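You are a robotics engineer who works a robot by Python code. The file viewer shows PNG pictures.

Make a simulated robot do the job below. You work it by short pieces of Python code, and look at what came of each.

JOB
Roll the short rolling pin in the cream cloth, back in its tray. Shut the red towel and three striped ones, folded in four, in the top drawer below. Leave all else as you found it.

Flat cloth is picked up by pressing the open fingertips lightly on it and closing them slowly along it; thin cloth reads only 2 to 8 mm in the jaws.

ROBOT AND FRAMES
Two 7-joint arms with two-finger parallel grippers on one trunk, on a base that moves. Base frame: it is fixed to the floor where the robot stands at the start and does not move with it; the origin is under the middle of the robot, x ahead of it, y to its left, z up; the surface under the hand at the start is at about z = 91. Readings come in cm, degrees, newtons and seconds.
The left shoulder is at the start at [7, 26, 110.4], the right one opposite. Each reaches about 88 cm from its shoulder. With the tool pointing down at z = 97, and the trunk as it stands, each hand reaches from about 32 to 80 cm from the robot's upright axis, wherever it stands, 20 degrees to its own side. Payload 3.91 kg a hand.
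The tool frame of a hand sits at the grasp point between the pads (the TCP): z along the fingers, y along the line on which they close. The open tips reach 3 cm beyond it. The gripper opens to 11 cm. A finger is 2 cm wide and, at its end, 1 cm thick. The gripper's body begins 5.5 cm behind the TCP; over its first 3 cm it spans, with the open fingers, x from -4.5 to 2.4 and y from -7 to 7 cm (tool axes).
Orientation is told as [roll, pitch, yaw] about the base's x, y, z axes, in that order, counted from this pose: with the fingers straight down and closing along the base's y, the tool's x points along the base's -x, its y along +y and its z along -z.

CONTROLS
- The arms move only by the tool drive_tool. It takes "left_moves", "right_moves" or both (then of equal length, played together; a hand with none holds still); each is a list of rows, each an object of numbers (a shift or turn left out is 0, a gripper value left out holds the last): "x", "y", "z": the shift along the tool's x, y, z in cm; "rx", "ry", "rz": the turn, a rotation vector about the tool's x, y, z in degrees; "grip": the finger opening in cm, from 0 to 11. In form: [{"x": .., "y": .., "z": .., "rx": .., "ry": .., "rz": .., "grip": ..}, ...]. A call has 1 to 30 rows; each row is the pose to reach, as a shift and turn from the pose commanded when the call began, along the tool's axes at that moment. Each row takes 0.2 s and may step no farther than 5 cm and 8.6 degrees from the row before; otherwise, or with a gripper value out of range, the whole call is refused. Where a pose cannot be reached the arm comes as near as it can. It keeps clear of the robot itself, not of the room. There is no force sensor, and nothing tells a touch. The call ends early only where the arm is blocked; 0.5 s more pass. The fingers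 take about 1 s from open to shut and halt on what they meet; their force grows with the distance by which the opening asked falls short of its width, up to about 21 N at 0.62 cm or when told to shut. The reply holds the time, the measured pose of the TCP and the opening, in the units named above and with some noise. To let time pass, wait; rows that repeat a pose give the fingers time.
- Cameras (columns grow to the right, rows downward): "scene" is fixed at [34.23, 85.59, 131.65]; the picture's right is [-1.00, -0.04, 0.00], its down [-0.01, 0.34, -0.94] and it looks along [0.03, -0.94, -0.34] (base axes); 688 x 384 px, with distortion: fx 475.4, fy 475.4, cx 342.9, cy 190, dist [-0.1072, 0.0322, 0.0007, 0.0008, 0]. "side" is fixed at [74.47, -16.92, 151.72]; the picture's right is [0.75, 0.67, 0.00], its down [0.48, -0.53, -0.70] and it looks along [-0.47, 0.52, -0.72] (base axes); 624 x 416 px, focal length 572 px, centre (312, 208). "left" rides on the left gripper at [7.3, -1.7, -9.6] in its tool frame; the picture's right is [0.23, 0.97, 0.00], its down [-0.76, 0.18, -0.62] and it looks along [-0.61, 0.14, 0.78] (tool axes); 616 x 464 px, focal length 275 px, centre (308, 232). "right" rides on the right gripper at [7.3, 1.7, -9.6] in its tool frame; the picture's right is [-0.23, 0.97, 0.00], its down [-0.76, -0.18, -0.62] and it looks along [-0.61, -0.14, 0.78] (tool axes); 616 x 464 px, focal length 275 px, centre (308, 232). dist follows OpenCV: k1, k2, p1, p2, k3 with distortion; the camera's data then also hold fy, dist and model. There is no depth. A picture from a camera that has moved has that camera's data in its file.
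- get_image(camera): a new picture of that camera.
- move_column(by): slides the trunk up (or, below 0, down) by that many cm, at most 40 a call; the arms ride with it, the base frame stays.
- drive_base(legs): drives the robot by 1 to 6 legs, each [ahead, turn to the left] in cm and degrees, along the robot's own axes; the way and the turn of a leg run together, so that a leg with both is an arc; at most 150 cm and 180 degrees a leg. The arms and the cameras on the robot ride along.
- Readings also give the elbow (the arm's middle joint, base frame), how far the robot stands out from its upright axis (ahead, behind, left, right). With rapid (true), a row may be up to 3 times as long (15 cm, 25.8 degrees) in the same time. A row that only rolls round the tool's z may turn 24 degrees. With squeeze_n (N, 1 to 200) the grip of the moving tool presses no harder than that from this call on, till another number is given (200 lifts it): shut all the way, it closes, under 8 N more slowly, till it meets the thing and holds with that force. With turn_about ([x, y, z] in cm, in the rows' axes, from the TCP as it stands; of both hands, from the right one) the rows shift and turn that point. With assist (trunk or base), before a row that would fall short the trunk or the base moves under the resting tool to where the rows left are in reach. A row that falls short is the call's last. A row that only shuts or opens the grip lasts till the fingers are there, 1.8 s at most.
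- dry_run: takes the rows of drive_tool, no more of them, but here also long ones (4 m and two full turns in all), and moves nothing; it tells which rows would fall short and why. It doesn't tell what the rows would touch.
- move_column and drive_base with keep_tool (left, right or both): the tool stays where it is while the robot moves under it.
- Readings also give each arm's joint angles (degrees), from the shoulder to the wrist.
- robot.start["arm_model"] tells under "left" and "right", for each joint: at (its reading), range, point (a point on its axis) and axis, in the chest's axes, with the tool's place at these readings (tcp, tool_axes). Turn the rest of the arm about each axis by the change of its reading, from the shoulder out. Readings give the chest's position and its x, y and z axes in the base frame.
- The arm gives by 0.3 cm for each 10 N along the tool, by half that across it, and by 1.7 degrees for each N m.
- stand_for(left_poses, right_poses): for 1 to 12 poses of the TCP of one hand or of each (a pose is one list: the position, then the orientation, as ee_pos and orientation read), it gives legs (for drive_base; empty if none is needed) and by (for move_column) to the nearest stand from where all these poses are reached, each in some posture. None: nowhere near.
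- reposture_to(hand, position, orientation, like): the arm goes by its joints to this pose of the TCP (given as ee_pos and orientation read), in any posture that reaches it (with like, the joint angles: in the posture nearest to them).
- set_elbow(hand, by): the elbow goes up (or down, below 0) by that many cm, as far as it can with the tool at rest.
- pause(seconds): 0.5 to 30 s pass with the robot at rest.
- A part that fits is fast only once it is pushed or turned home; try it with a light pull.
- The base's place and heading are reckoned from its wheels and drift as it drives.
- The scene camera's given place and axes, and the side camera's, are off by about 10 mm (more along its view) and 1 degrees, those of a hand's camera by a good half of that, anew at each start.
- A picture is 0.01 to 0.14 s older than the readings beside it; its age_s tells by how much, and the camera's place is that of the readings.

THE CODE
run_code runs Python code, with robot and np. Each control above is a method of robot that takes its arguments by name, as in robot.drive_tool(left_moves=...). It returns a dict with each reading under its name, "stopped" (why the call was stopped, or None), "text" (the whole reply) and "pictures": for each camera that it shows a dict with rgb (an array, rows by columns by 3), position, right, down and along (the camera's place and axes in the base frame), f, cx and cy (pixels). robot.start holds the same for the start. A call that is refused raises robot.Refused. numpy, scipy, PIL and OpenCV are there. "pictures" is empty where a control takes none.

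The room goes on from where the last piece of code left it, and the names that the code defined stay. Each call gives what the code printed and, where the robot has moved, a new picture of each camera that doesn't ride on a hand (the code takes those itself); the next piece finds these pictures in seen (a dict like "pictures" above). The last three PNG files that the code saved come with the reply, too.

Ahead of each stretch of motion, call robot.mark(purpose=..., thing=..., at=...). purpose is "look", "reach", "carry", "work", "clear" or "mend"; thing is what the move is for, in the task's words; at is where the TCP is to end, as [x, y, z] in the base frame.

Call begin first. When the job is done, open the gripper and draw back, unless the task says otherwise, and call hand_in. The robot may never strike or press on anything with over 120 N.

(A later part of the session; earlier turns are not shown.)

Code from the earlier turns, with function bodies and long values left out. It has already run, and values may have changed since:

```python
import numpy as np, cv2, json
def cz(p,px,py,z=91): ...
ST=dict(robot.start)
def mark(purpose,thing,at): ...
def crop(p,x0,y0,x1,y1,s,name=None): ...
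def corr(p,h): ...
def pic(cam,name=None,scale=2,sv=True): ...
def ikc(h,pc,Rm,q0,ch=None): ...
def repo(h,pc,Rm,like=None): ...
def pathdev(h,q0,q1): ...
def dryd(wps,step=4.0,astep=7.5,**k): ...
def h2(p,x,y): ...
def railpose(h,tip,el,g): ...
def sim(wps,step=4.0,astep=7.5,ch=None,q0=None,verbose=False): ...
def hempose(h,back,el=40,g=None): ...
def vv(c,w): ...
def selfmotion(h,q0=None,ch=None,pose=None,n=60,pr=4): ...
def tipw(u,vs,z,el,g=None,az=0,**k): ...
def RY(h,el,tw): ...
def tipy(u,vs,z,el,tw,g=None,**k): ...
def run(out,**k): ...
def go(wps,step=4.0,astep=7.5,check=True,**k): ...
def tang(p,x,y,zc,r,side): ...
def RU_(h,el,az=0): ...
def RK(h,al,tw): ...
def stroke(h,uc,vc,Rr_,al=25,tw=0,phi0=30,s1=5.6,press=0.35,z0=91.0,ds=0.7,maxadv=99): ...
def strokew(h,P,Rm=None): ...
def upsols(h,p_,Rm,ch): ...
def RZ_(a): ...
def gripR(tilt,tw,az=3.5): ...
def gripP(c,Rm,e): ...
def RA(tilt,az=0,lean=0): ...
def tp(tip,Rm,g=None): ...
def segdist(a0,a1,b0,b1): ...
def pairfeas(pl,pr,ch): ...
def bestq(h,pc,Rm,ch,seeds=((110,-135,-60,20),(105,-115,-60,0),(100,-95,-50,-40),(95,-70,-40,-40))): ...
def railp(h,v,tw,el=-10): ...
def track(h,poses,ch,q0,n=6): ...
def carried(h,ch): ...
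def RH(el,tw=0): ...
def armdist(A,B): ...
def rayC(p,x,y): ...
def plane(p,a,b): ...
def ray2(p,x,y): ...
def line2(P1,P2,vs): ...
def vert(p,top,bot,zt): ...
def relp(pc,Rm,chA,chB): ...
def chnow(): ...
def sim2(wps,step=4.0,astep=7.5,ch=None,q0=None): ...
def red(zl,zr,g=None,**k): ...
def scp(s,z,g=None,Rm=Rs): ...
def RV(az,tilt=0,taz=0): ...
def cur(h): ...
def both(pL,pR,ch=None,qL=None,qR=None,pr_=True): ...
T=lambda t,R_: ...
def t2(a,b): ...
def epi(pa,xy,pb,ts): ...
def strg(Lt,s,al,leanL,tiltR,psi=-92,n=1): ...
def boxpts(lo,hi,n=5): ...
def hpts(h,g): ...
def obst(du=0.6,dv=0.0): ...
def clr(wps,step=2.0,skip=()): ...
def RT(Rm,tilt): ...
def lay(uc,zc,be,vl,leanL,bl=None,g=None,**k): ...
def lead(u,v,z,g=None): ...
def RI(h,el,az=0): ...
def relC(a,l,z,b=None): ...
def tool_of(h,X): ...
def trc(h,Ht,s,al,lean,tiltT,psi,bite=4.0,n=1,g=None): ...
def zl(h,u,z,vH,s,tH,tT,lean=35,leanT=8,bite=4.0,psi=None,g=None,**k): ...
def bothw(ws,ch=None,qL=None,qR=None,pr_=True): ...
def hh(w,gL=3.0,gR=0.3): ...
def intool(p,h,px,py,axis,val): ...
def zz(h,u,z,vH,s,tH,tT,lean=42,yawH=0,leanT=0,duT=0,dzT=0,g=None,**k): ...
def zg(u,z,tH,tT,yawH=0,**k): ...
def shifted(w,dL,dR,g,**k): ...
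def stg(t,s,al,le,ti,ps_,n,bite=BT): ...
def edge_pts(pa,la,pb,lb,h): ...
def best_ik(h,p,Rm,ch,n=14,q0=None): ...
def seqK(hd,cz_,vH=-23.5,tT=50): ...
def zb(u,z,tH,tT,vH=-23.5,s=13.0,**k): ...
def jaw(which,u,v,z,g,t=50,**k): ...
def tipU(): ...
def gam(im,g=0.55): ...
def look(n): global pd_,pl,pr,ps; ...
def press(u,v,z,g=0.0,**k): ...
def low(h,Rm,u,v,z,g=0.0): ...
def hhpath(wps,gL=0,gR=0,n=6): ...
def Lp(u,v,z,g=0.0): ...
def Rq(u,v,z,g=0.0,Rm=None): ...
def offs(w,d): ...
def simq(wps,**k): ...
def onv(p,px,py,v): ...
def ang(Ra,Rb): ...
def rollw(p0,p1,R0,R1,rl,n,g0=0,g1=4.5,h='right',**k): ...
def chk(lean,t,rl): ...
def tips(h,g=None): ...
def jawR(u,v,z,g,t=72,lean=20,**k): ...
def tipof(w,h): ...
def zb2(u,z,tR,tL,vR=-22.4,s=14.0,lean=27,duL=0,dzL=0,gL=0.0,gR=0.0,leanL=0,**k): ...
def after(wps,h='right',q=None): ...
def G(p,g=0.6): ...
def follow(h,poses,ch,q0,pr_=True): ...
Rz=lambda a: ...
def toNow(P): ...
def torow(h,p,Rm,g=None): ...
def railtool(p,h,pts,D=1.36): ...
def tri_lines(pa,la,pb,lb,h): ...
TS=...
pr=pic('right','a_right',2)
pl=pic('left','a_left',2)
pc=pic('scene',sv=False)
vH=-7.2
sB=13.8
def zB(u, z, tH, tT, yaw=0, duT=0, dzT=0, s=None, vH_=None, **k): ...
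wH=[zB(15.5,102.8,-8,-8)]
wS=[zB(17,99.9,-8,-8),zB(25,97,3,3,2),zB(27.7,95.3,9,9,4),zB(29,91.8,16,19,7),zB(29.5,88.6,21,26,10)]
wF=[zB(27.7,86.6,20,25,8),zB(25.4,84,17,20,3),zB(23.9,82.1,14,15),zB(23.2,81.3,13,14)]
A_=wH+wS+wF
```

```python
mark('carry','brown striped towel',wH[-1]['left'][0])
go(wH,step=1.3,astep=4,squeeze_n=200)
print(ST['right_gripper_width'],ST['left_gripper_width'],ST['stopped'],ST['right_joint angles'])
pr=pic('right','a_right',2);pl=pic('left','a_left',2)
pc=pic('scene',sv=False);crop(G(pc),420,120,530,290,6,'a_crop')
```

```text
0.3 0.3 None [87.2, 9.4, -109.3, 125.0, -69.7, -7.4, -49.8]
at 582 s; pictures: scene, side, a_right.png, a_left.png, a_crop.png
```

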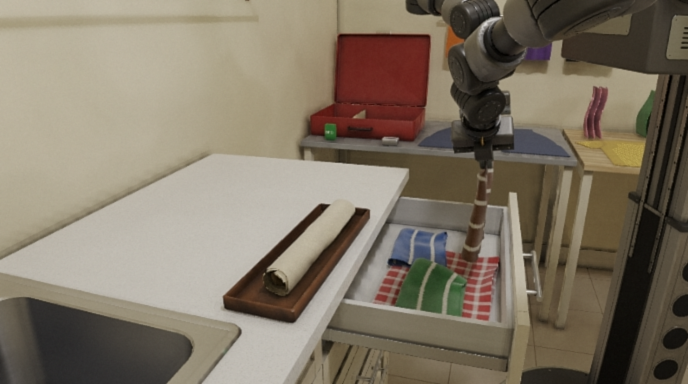

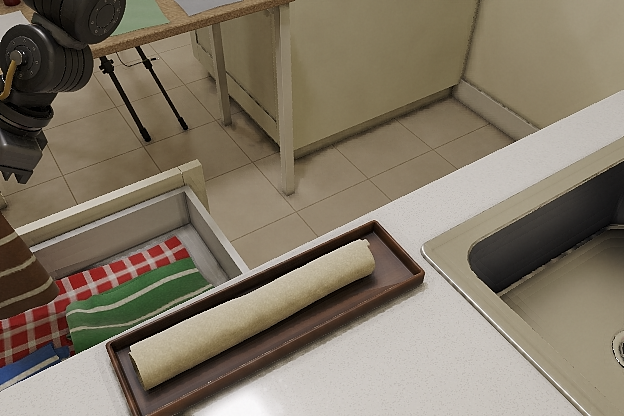

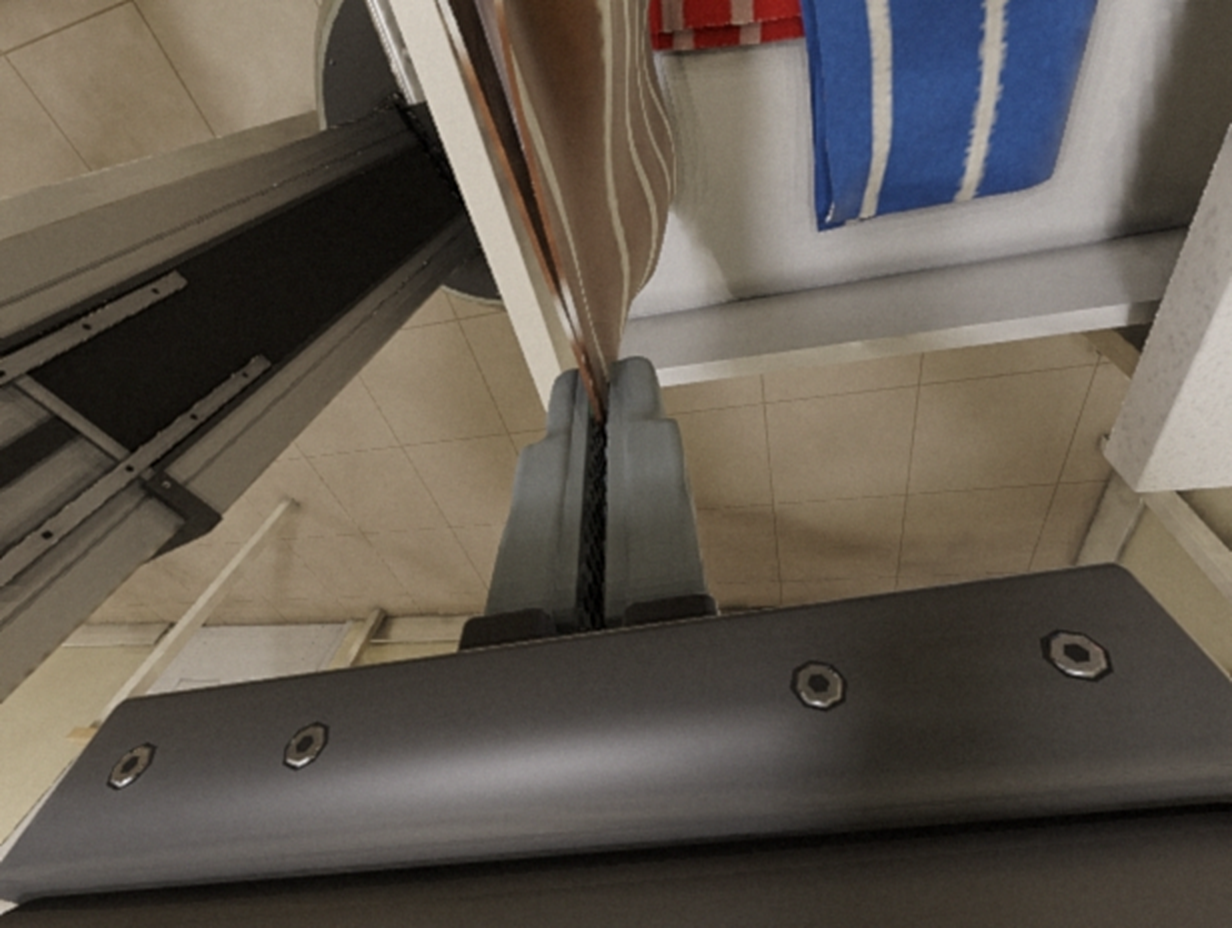

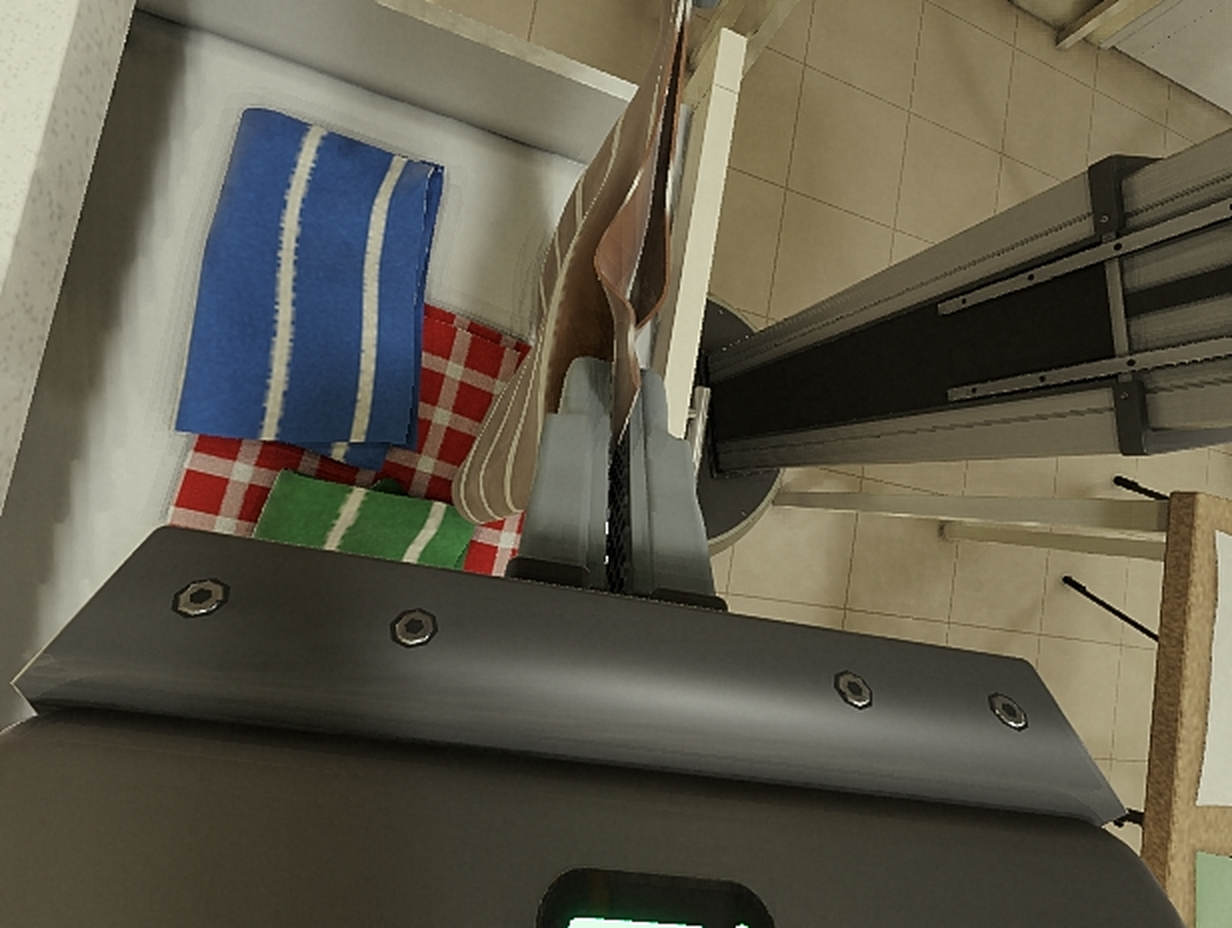

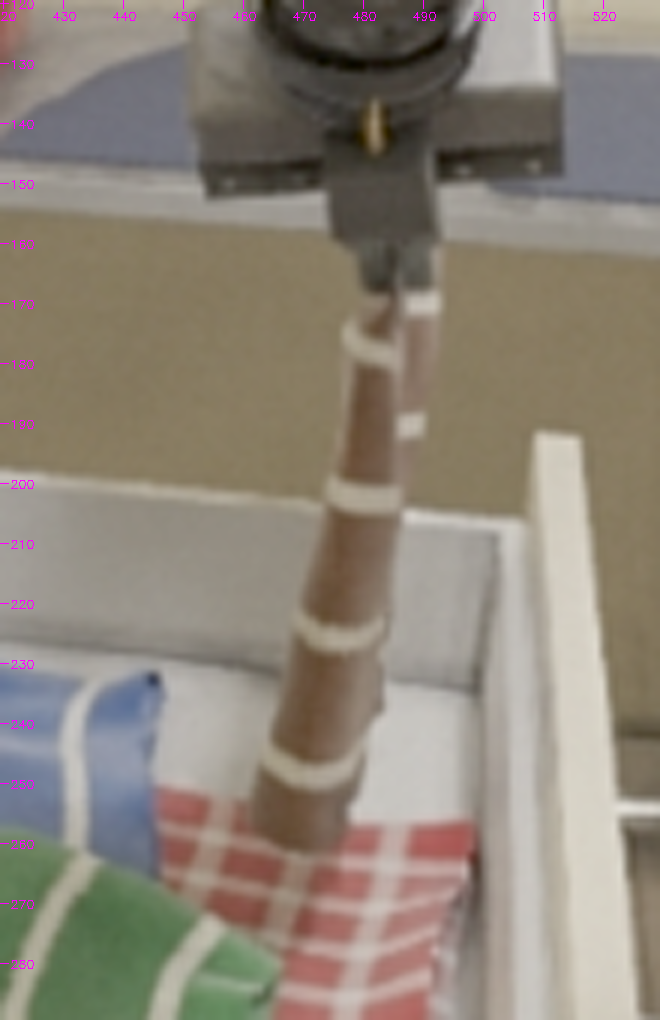

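```python
o_=tipof({'left':cur('left')},'left')+np.array([0,0.7,0])-onv(pc,485,168.5,-7.0);print(o_)
for v in (-5,-3,-1): print(v,onv(pc,470,261.5,v)+o_,onv(pc,461.5,257,v-1.5)+o_,onv(pc,477,258,v-1.5)+o_)
for z in (80.5,81.5,82.5): print(z,cz(pl,243,261,z),cz(pl,226,245,z),'hem?',cz(pr,338,85,z))
ps=pic('side',sv=False);crop(ps,0,200,130,350,7,'a_side')
print('green near corner',cz(pl,235,262,79.5),cz(pl,140,235,79.5))
```

```text
[ 5.26 -0.03 -0.37]
-5 [16.62 -5.03 81.3 ] [18.6  -6.53 81.36] [15.21 -6.53 81.62]
-3 [16.6  -3.03 82.33] [18.53 -4.53 82.38] [15.21 -4.53 82.63]
-1 [16.58 -1.03 83.37] [18.47 -2.53 83.4 ] [15.22 -2.53 83.65]
80.5 [16.68 -2.48 80.5 ] [19.09 -4.1  80.5 ] hem? [ 15.97 -20.65  80.5 ]
81.5 [16.76 -2.54 81.5 ] [19.1  -4.12 81.5 ] hem? [ 16.06 -20.45  81.5 ]
82.5 [16.84 -2.61 82.5 ] [19.11 -4.13 82.5 ] hem? [ 16.15 -20.24  82.5 ]
green near corner [17.57 -2.13 79.5 ] [28.87 -3.52 79.5 ]
at 582 s; pictures: a_side.png
```

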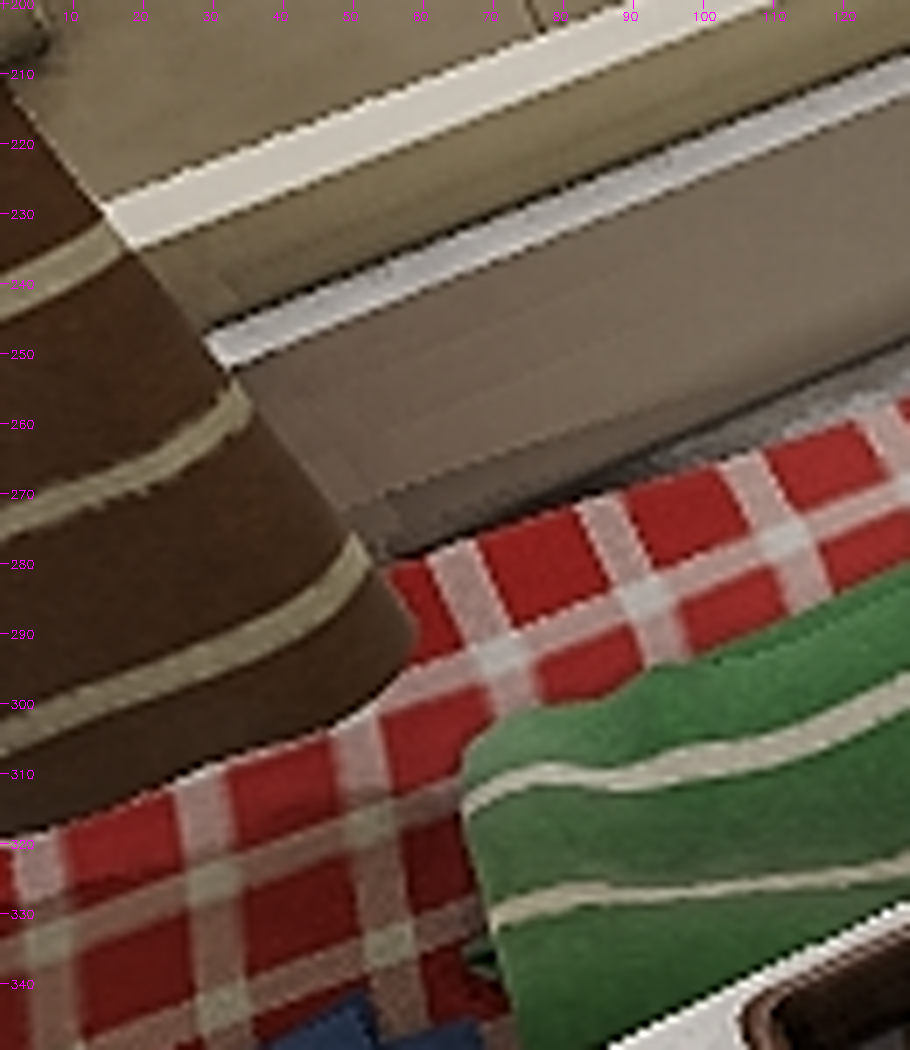

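```python
vH=-7.5;sB=13.9
wS=[zB(15.8,100.6,-8,-8,dzT=1.5),zB(17.2,98.6,-7,-7,dzT=1.5),zB(25,95.8,3,3,2,dzT=1.5),zB(27.7,94,9,9,4,dzT=1.5),zB(29,90.6,16,19,7,dzT=1.4),zB(29.5,87.5,21,26,10,dzT=1.3)]
print(np.array(hhpath(wS,0.3,0.3)));clr(wS,step=1.0)
mark('work','brown striped towel',wS[-1]['left'][0])
go(wS,step=1.1,astep=4)
print(ST['right_gripper_width'],ST['left_gripper_width'],ST['stopped'],ST['right_joint angles'])
pr=pic('right','a_right',2);pl=pic('left','a_left',2)
pc=pic('scene',sv=False);crop(G(pc),380,180,500,290,8,'a_crop')
```

```text
[3.3 3.5 3.5 3.5 3.5 3.4]
left clear {'counter': (np.float64(2.5), 25)} of 26
right clear {} of 26
0.3 0.26 None [73.9, 3.7, -126.9, 99.7, -67.6, -45.4, -61.5]
at 587 s; pictures: scene, side, a_right.png, a_left.png, a_crop.png
```

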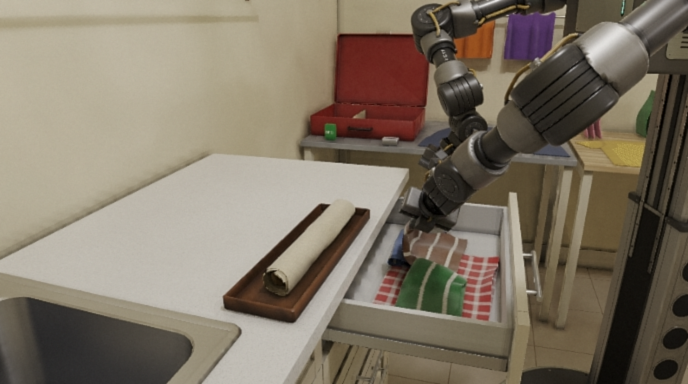

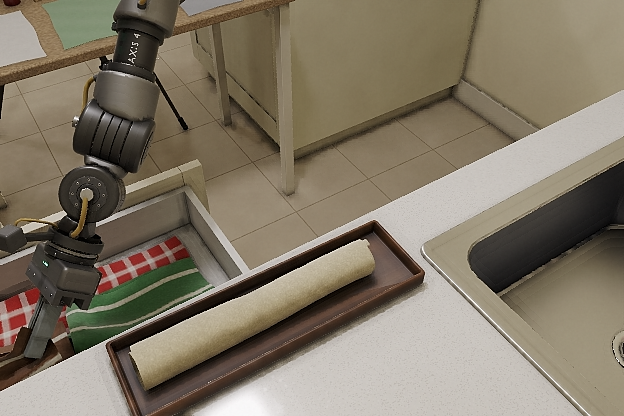

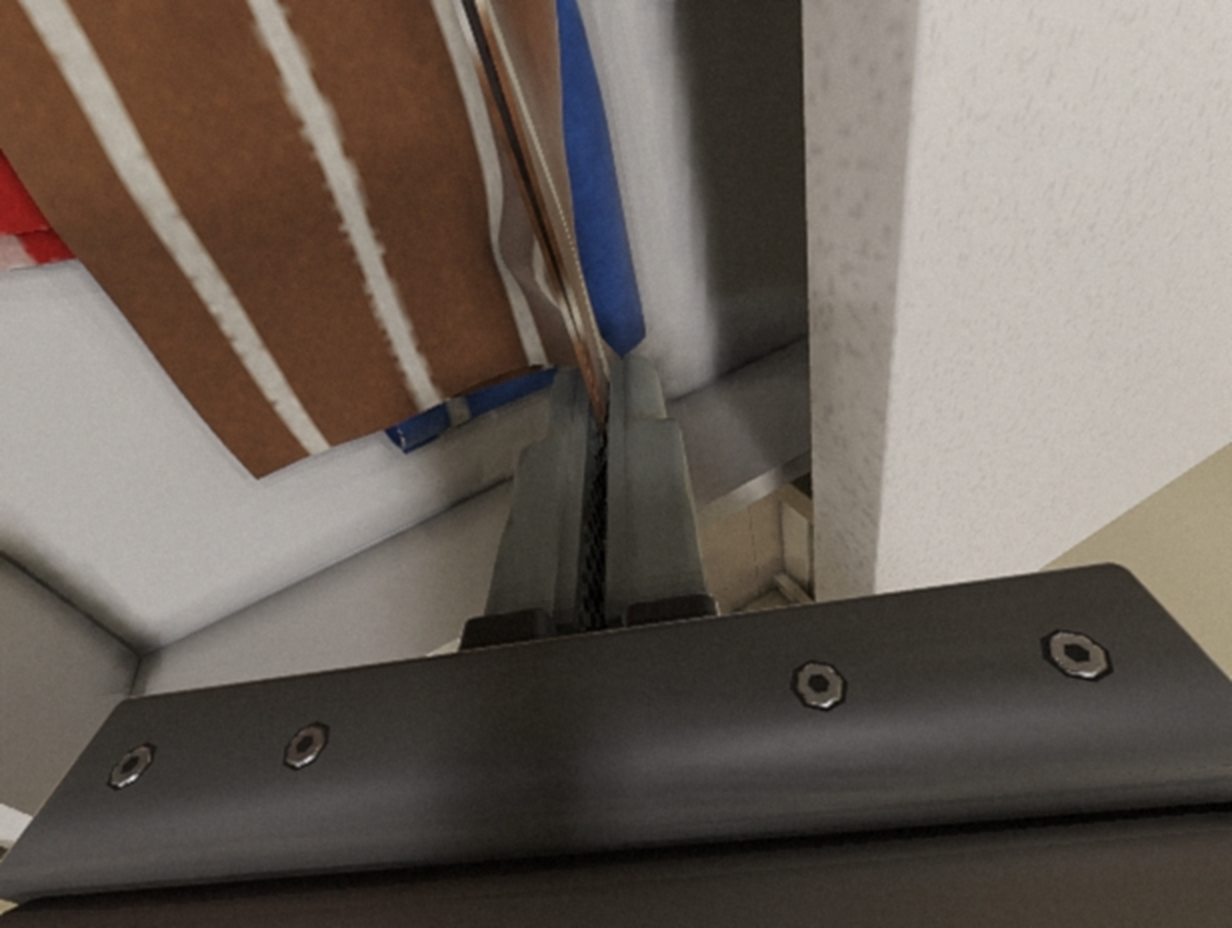

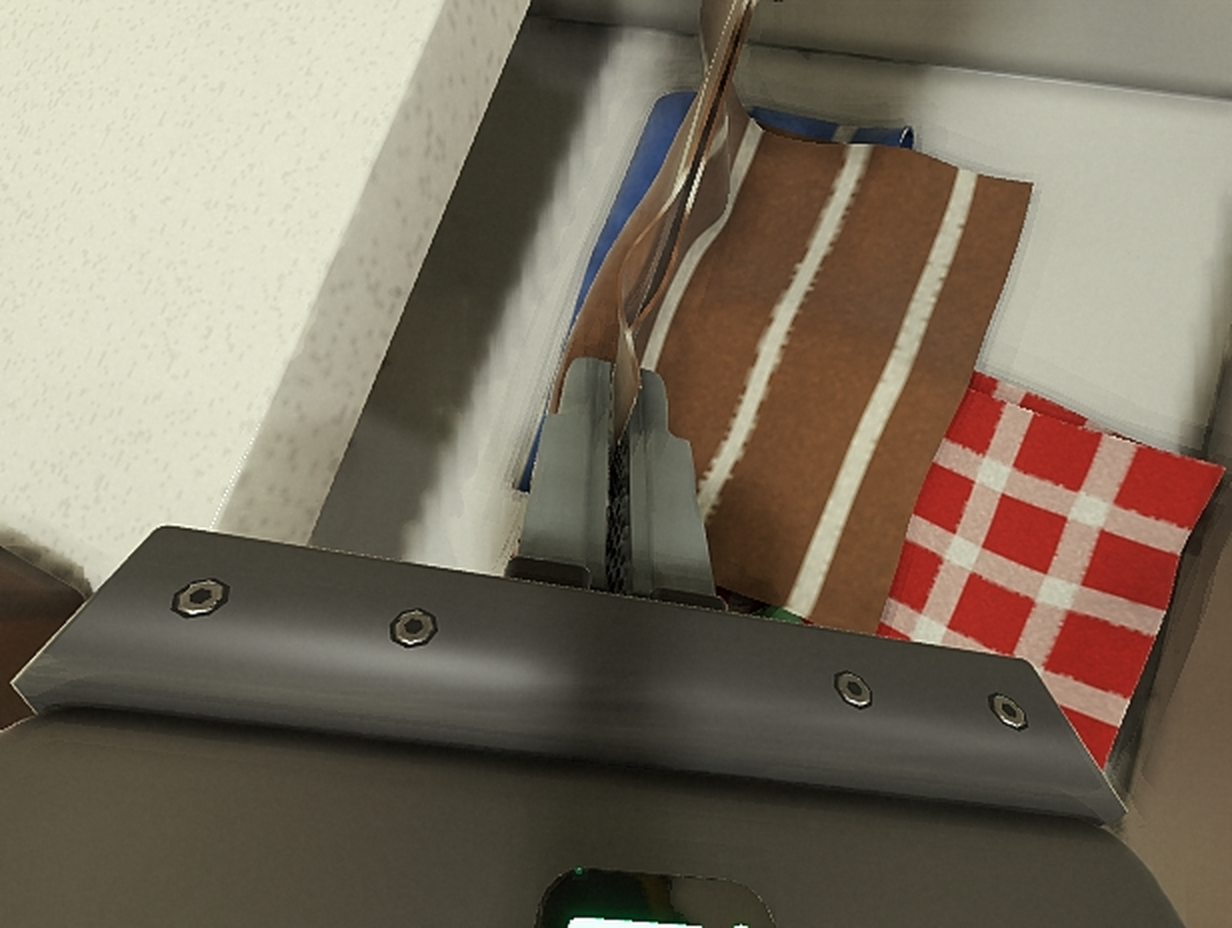

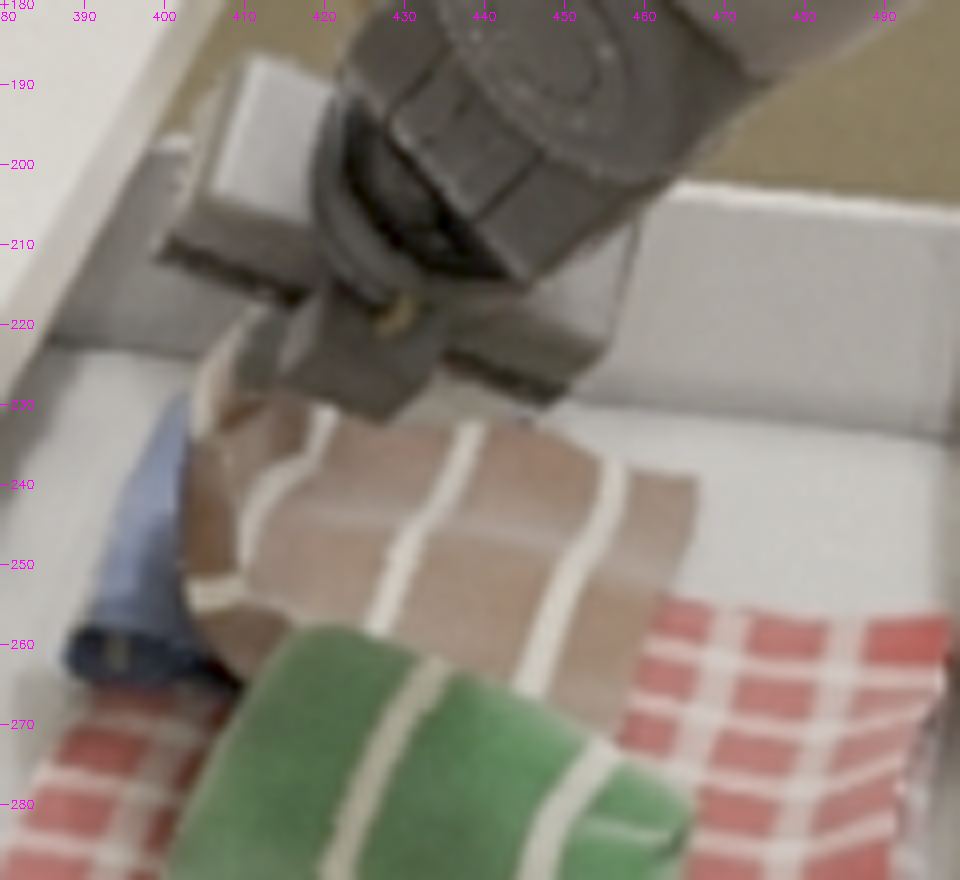

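```python
print('hem corner',cz(pl,516.5,91.5,77.7),cz(pr,129,239,77.7),'edge',cz(pl,487,187,78.1),cz(pl,441,314,78.5),cz(pr,38,129,78.1))
print('stripes at hem',cz(pr,159,225,78),cz(pr,215,202,79.3),cz(pr,268,182,79.5))
print('stripes near fold',cz(pl,400,305,79.0),cz(pl,353,252,79.6))
crop(G(pl),330,0,560,330,3,'a_left');crop(G(pr),100,130,330,260,6,'a_right')
```

```text
hem corner [ 18.99 -23.77  77.7 ] [ 18.69 -24.43  77.7 ] edge [ 19.18 -15.02  78.1 ] [19.8  -4.58 78.5 ] [ 18.82 -15.93  78.1 ]
stripes at hem [ 21.12 -24.19  78.  ] [ 25.65 -23.64  79.3 ] [ 29.94 -23.74  79.5 ]
stripes near fold [22.74 -4.17 79.  ] [27.19 -6.7  79.6 ]
at 587 s; pictures: a_left.png, a_right.png
```

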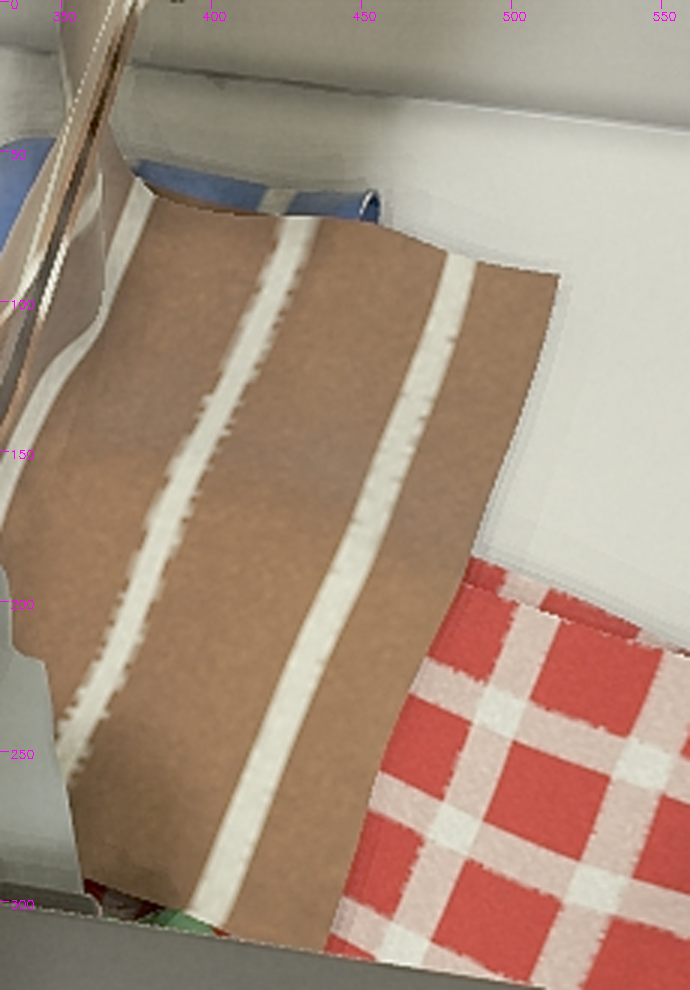

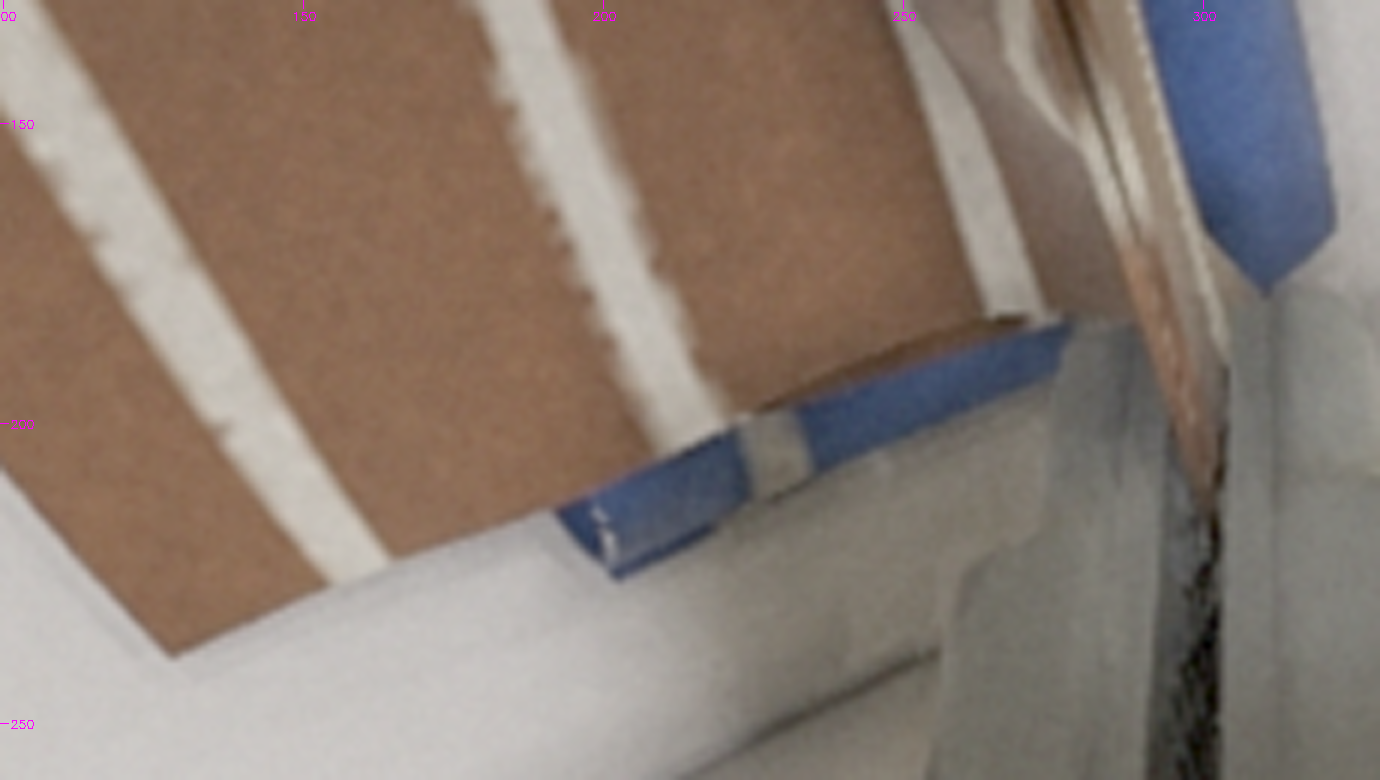

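```python
wF=[zB(27.8,85.6,20,25,8,dzT=1.2),zB(25.7,83.4,17,20,3,dzT=1.0,duT=-0.3),zB(24.3,82.0,14,15,dzT=0.8,duT=-0.6),zB(23.7,81.4,13,14,dzT=0.6,duT=-0.8)]
print(np.array(hhpath(wF,0.3,0.3)));clr(wF,step=1.0)
mark('work','brown striped towel',wF[-1]['left'][0])
go(wF,step=1.1,astep=4)
print(ST['right_gripper_width'],ST['left_gripper_width'],ST['stopped'],ST['right_joint angles'])
pr=pic('right','a_right',2);pl=pic('left','a_left',2)
pc=pic('scene',sv=False);crop(G(pc),380,190,500,290,8,'a_crop')
```

```text
[3.2 3.4 3.5 3.5]
left clear {'counter': (np.float64(2.7), 0)} of 12
right clear {} of 12
0.3 0.26 None [64.5, 5.4, -124.2, 93.7, -59.3, -41.0, -73.1]
at 590 s; pictures: scene, side, a_right.png, a_left.png, a_crop.png
```

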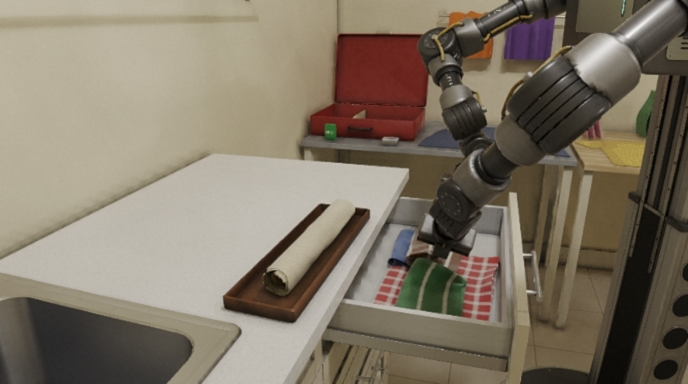

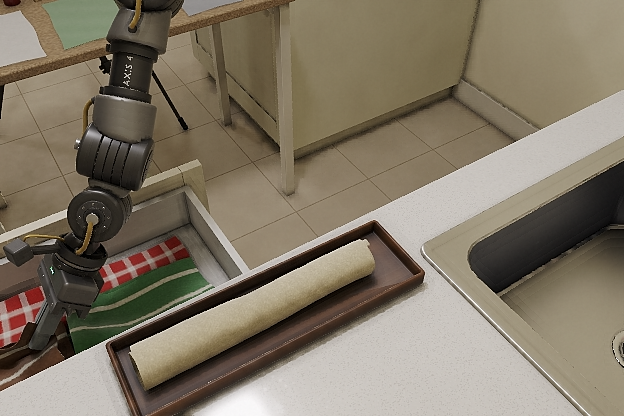

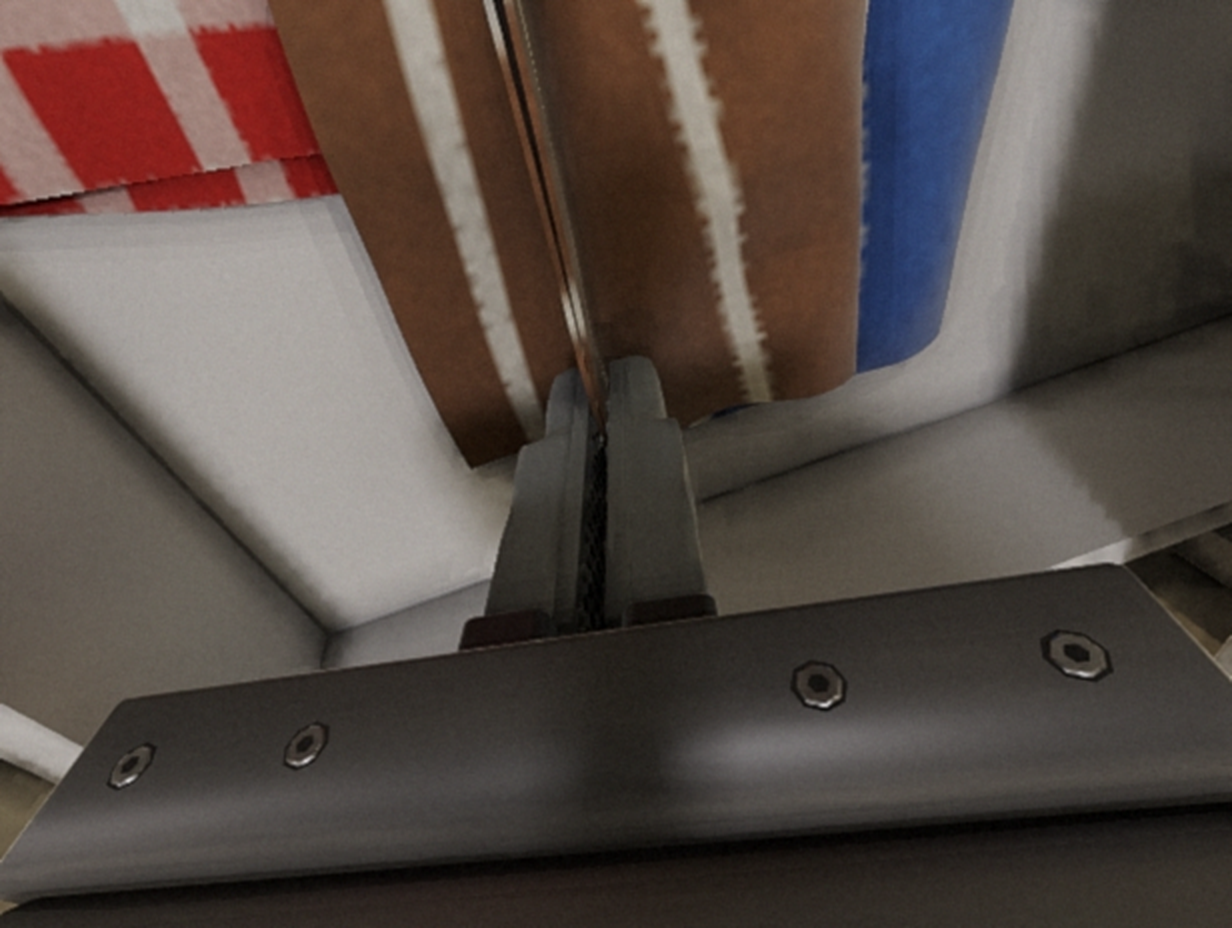

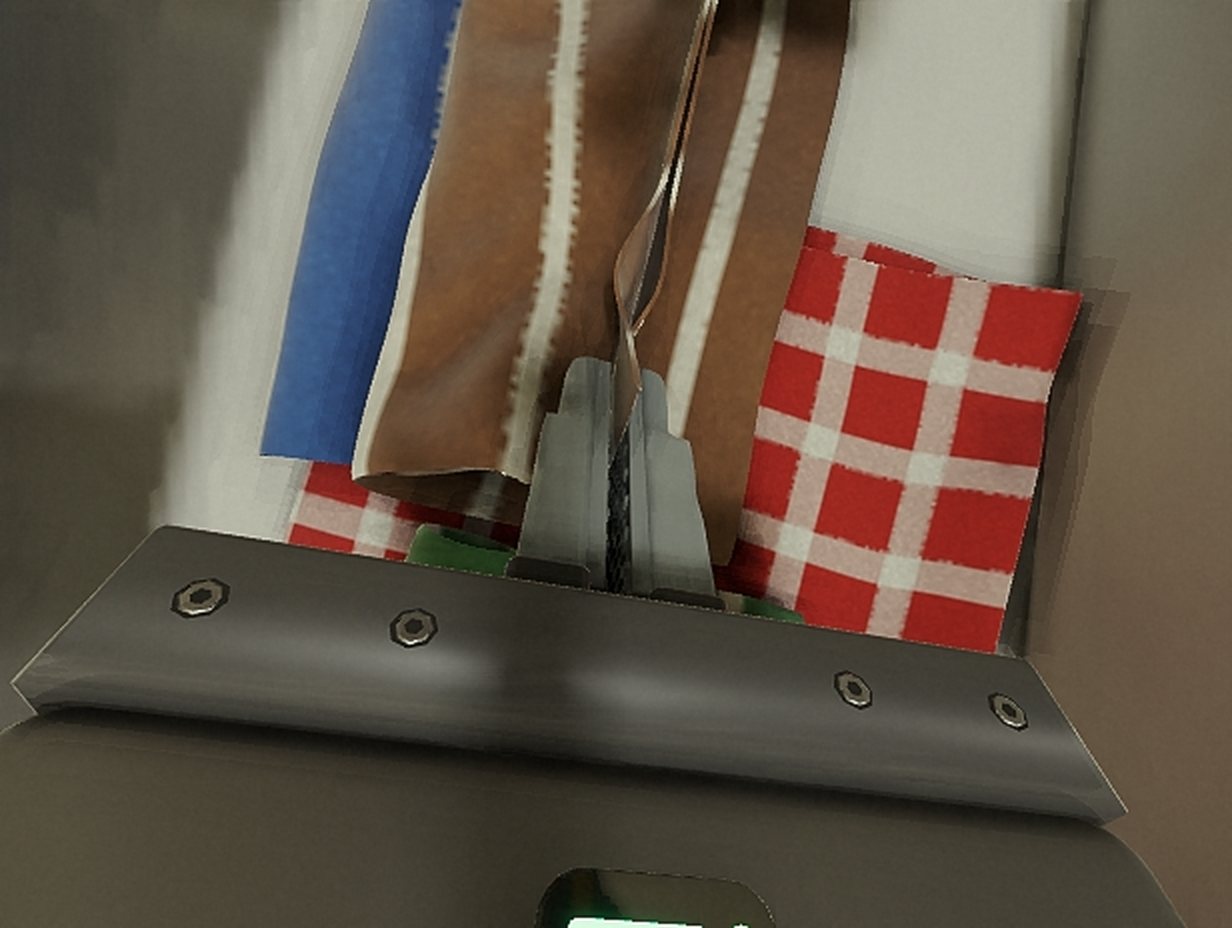

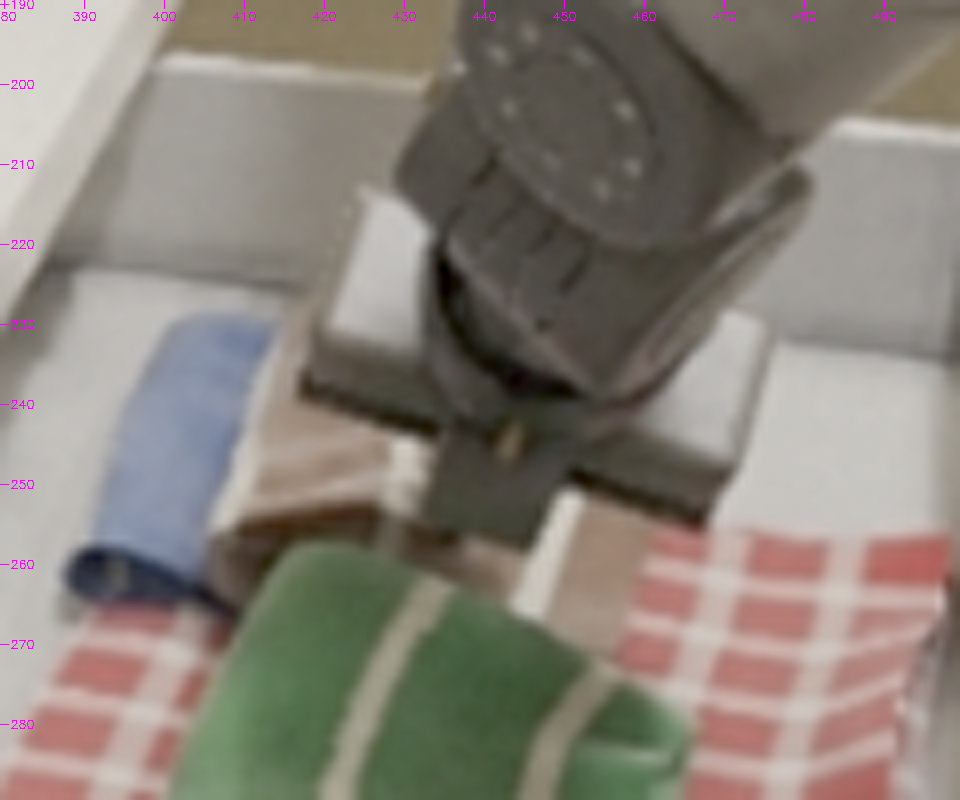

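```python
print('stripe4 R',[np.round(cz(pr,x,y,z),1) for x,y,z in [(379,198,80.2),(362,110,79.7),(333,5,79.6)]])
print('stripe4 L',[np.round(cz(pl,x,y,z),1) for x,y,z in [(258,236,81.5),(268,175,80.2),(280,110,79.6),(286,5,79.8)]])
print('fold',np.round(cz(pr,428,180,80),1),np.round(cz(pr,432,10,79.8),1),np.round(cz(pl,177,238,81),1),'free',np.round(cz(pr,235,234,77.7),1),np.round(cz(pl,365,282,78.8),1))
```

```text
stripe4 R [array([ 27.3, -23.4,  80.2]), array([ 27. , -18.5,  79.7]), array([ 26.3, -14.4,  79.6])]
stripe4 L [array([26. , -5.5, 81.5]), array([26.5, -9.1, 80.2]), array([ 26.7, -13.3,  79.6]), array([ 27.5, -19.9,  79.8])]
fold [ 30.5 -23.4  80. ] [ 30.4 -15.5  79.8] [30.5 -4.7 81. ] free [ 18.4 -24.3  77.7] [20.  -4.1 78.8]
at 590 s; pictures: none, as the robot has not moved
```

```python
wr=[zB(23.6,81.3,12,12,dzT=0.5,duT=-1.9,n=2),zB(22.8,81.6,9,9,dzT=0.6,duT=-1.9,g=3.0,n=4),zB(21.6,84.6,6,5,dzT=0.8,duT=-1.7,s=15.2,vH_=vH+1.3,g=3.6,n=4),
    zz('left',20,97,vH+5,20,0,0,lean=25,g=4.2)]
print(np.array(hhpath(wr,4,4)));clr(wr,step=1.0);print(simq(wr))
mark('clear','brown striped towel',wr[-1]['left'][0])
go(wr,step=3.5,astep=6)
print(cur('right')[0],ST['right_gripper_width'],cur('left')[0],ST['left_gripper_width'],ST['right_joint angles'],ST['left_joint angles'],ST['stopped'])
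pc=pic('scene',sv=False);crop(G(pc),370,200,500,320,8,'a_crop')
pr=pic('right','a_right',2)
pl=pic('left','a_left',2)
```

```text
[3.3 3.4 3.6 4.8]
left clear {} of 24
right clear {'front': (np.float64(3.9), 1)} of 24
left n 14 err 0.0 margin 22 minz elb 120 w5 103 end [  84   27 -119  108  -39   -2 -122] elb [ 11.  28. 135.]
right n 14 err 0.0 margin 11 minz elb 122 w5 109 end [  81   12 -112  120  -73  -19  -56] elb [ 34. -40. 134.]
arm dist [15, 15, 15, 15, 15, 15, 16, 16, 16, 17, 18, 19, 20, 21]

[ 20.18 -22.49  99.92] 4.14 [20.22 -1.52 99.01] 4.18 [83.7, 11.0, -115.6, 119.7, -69.1, -18.5, -56.3] [84.2, 26.1, -120.4, 107.3, -37.8, -1.7, -121.4] None
at 593 s; pictures: scene, side, a_crop.png, a_right.png, a_left.png
```

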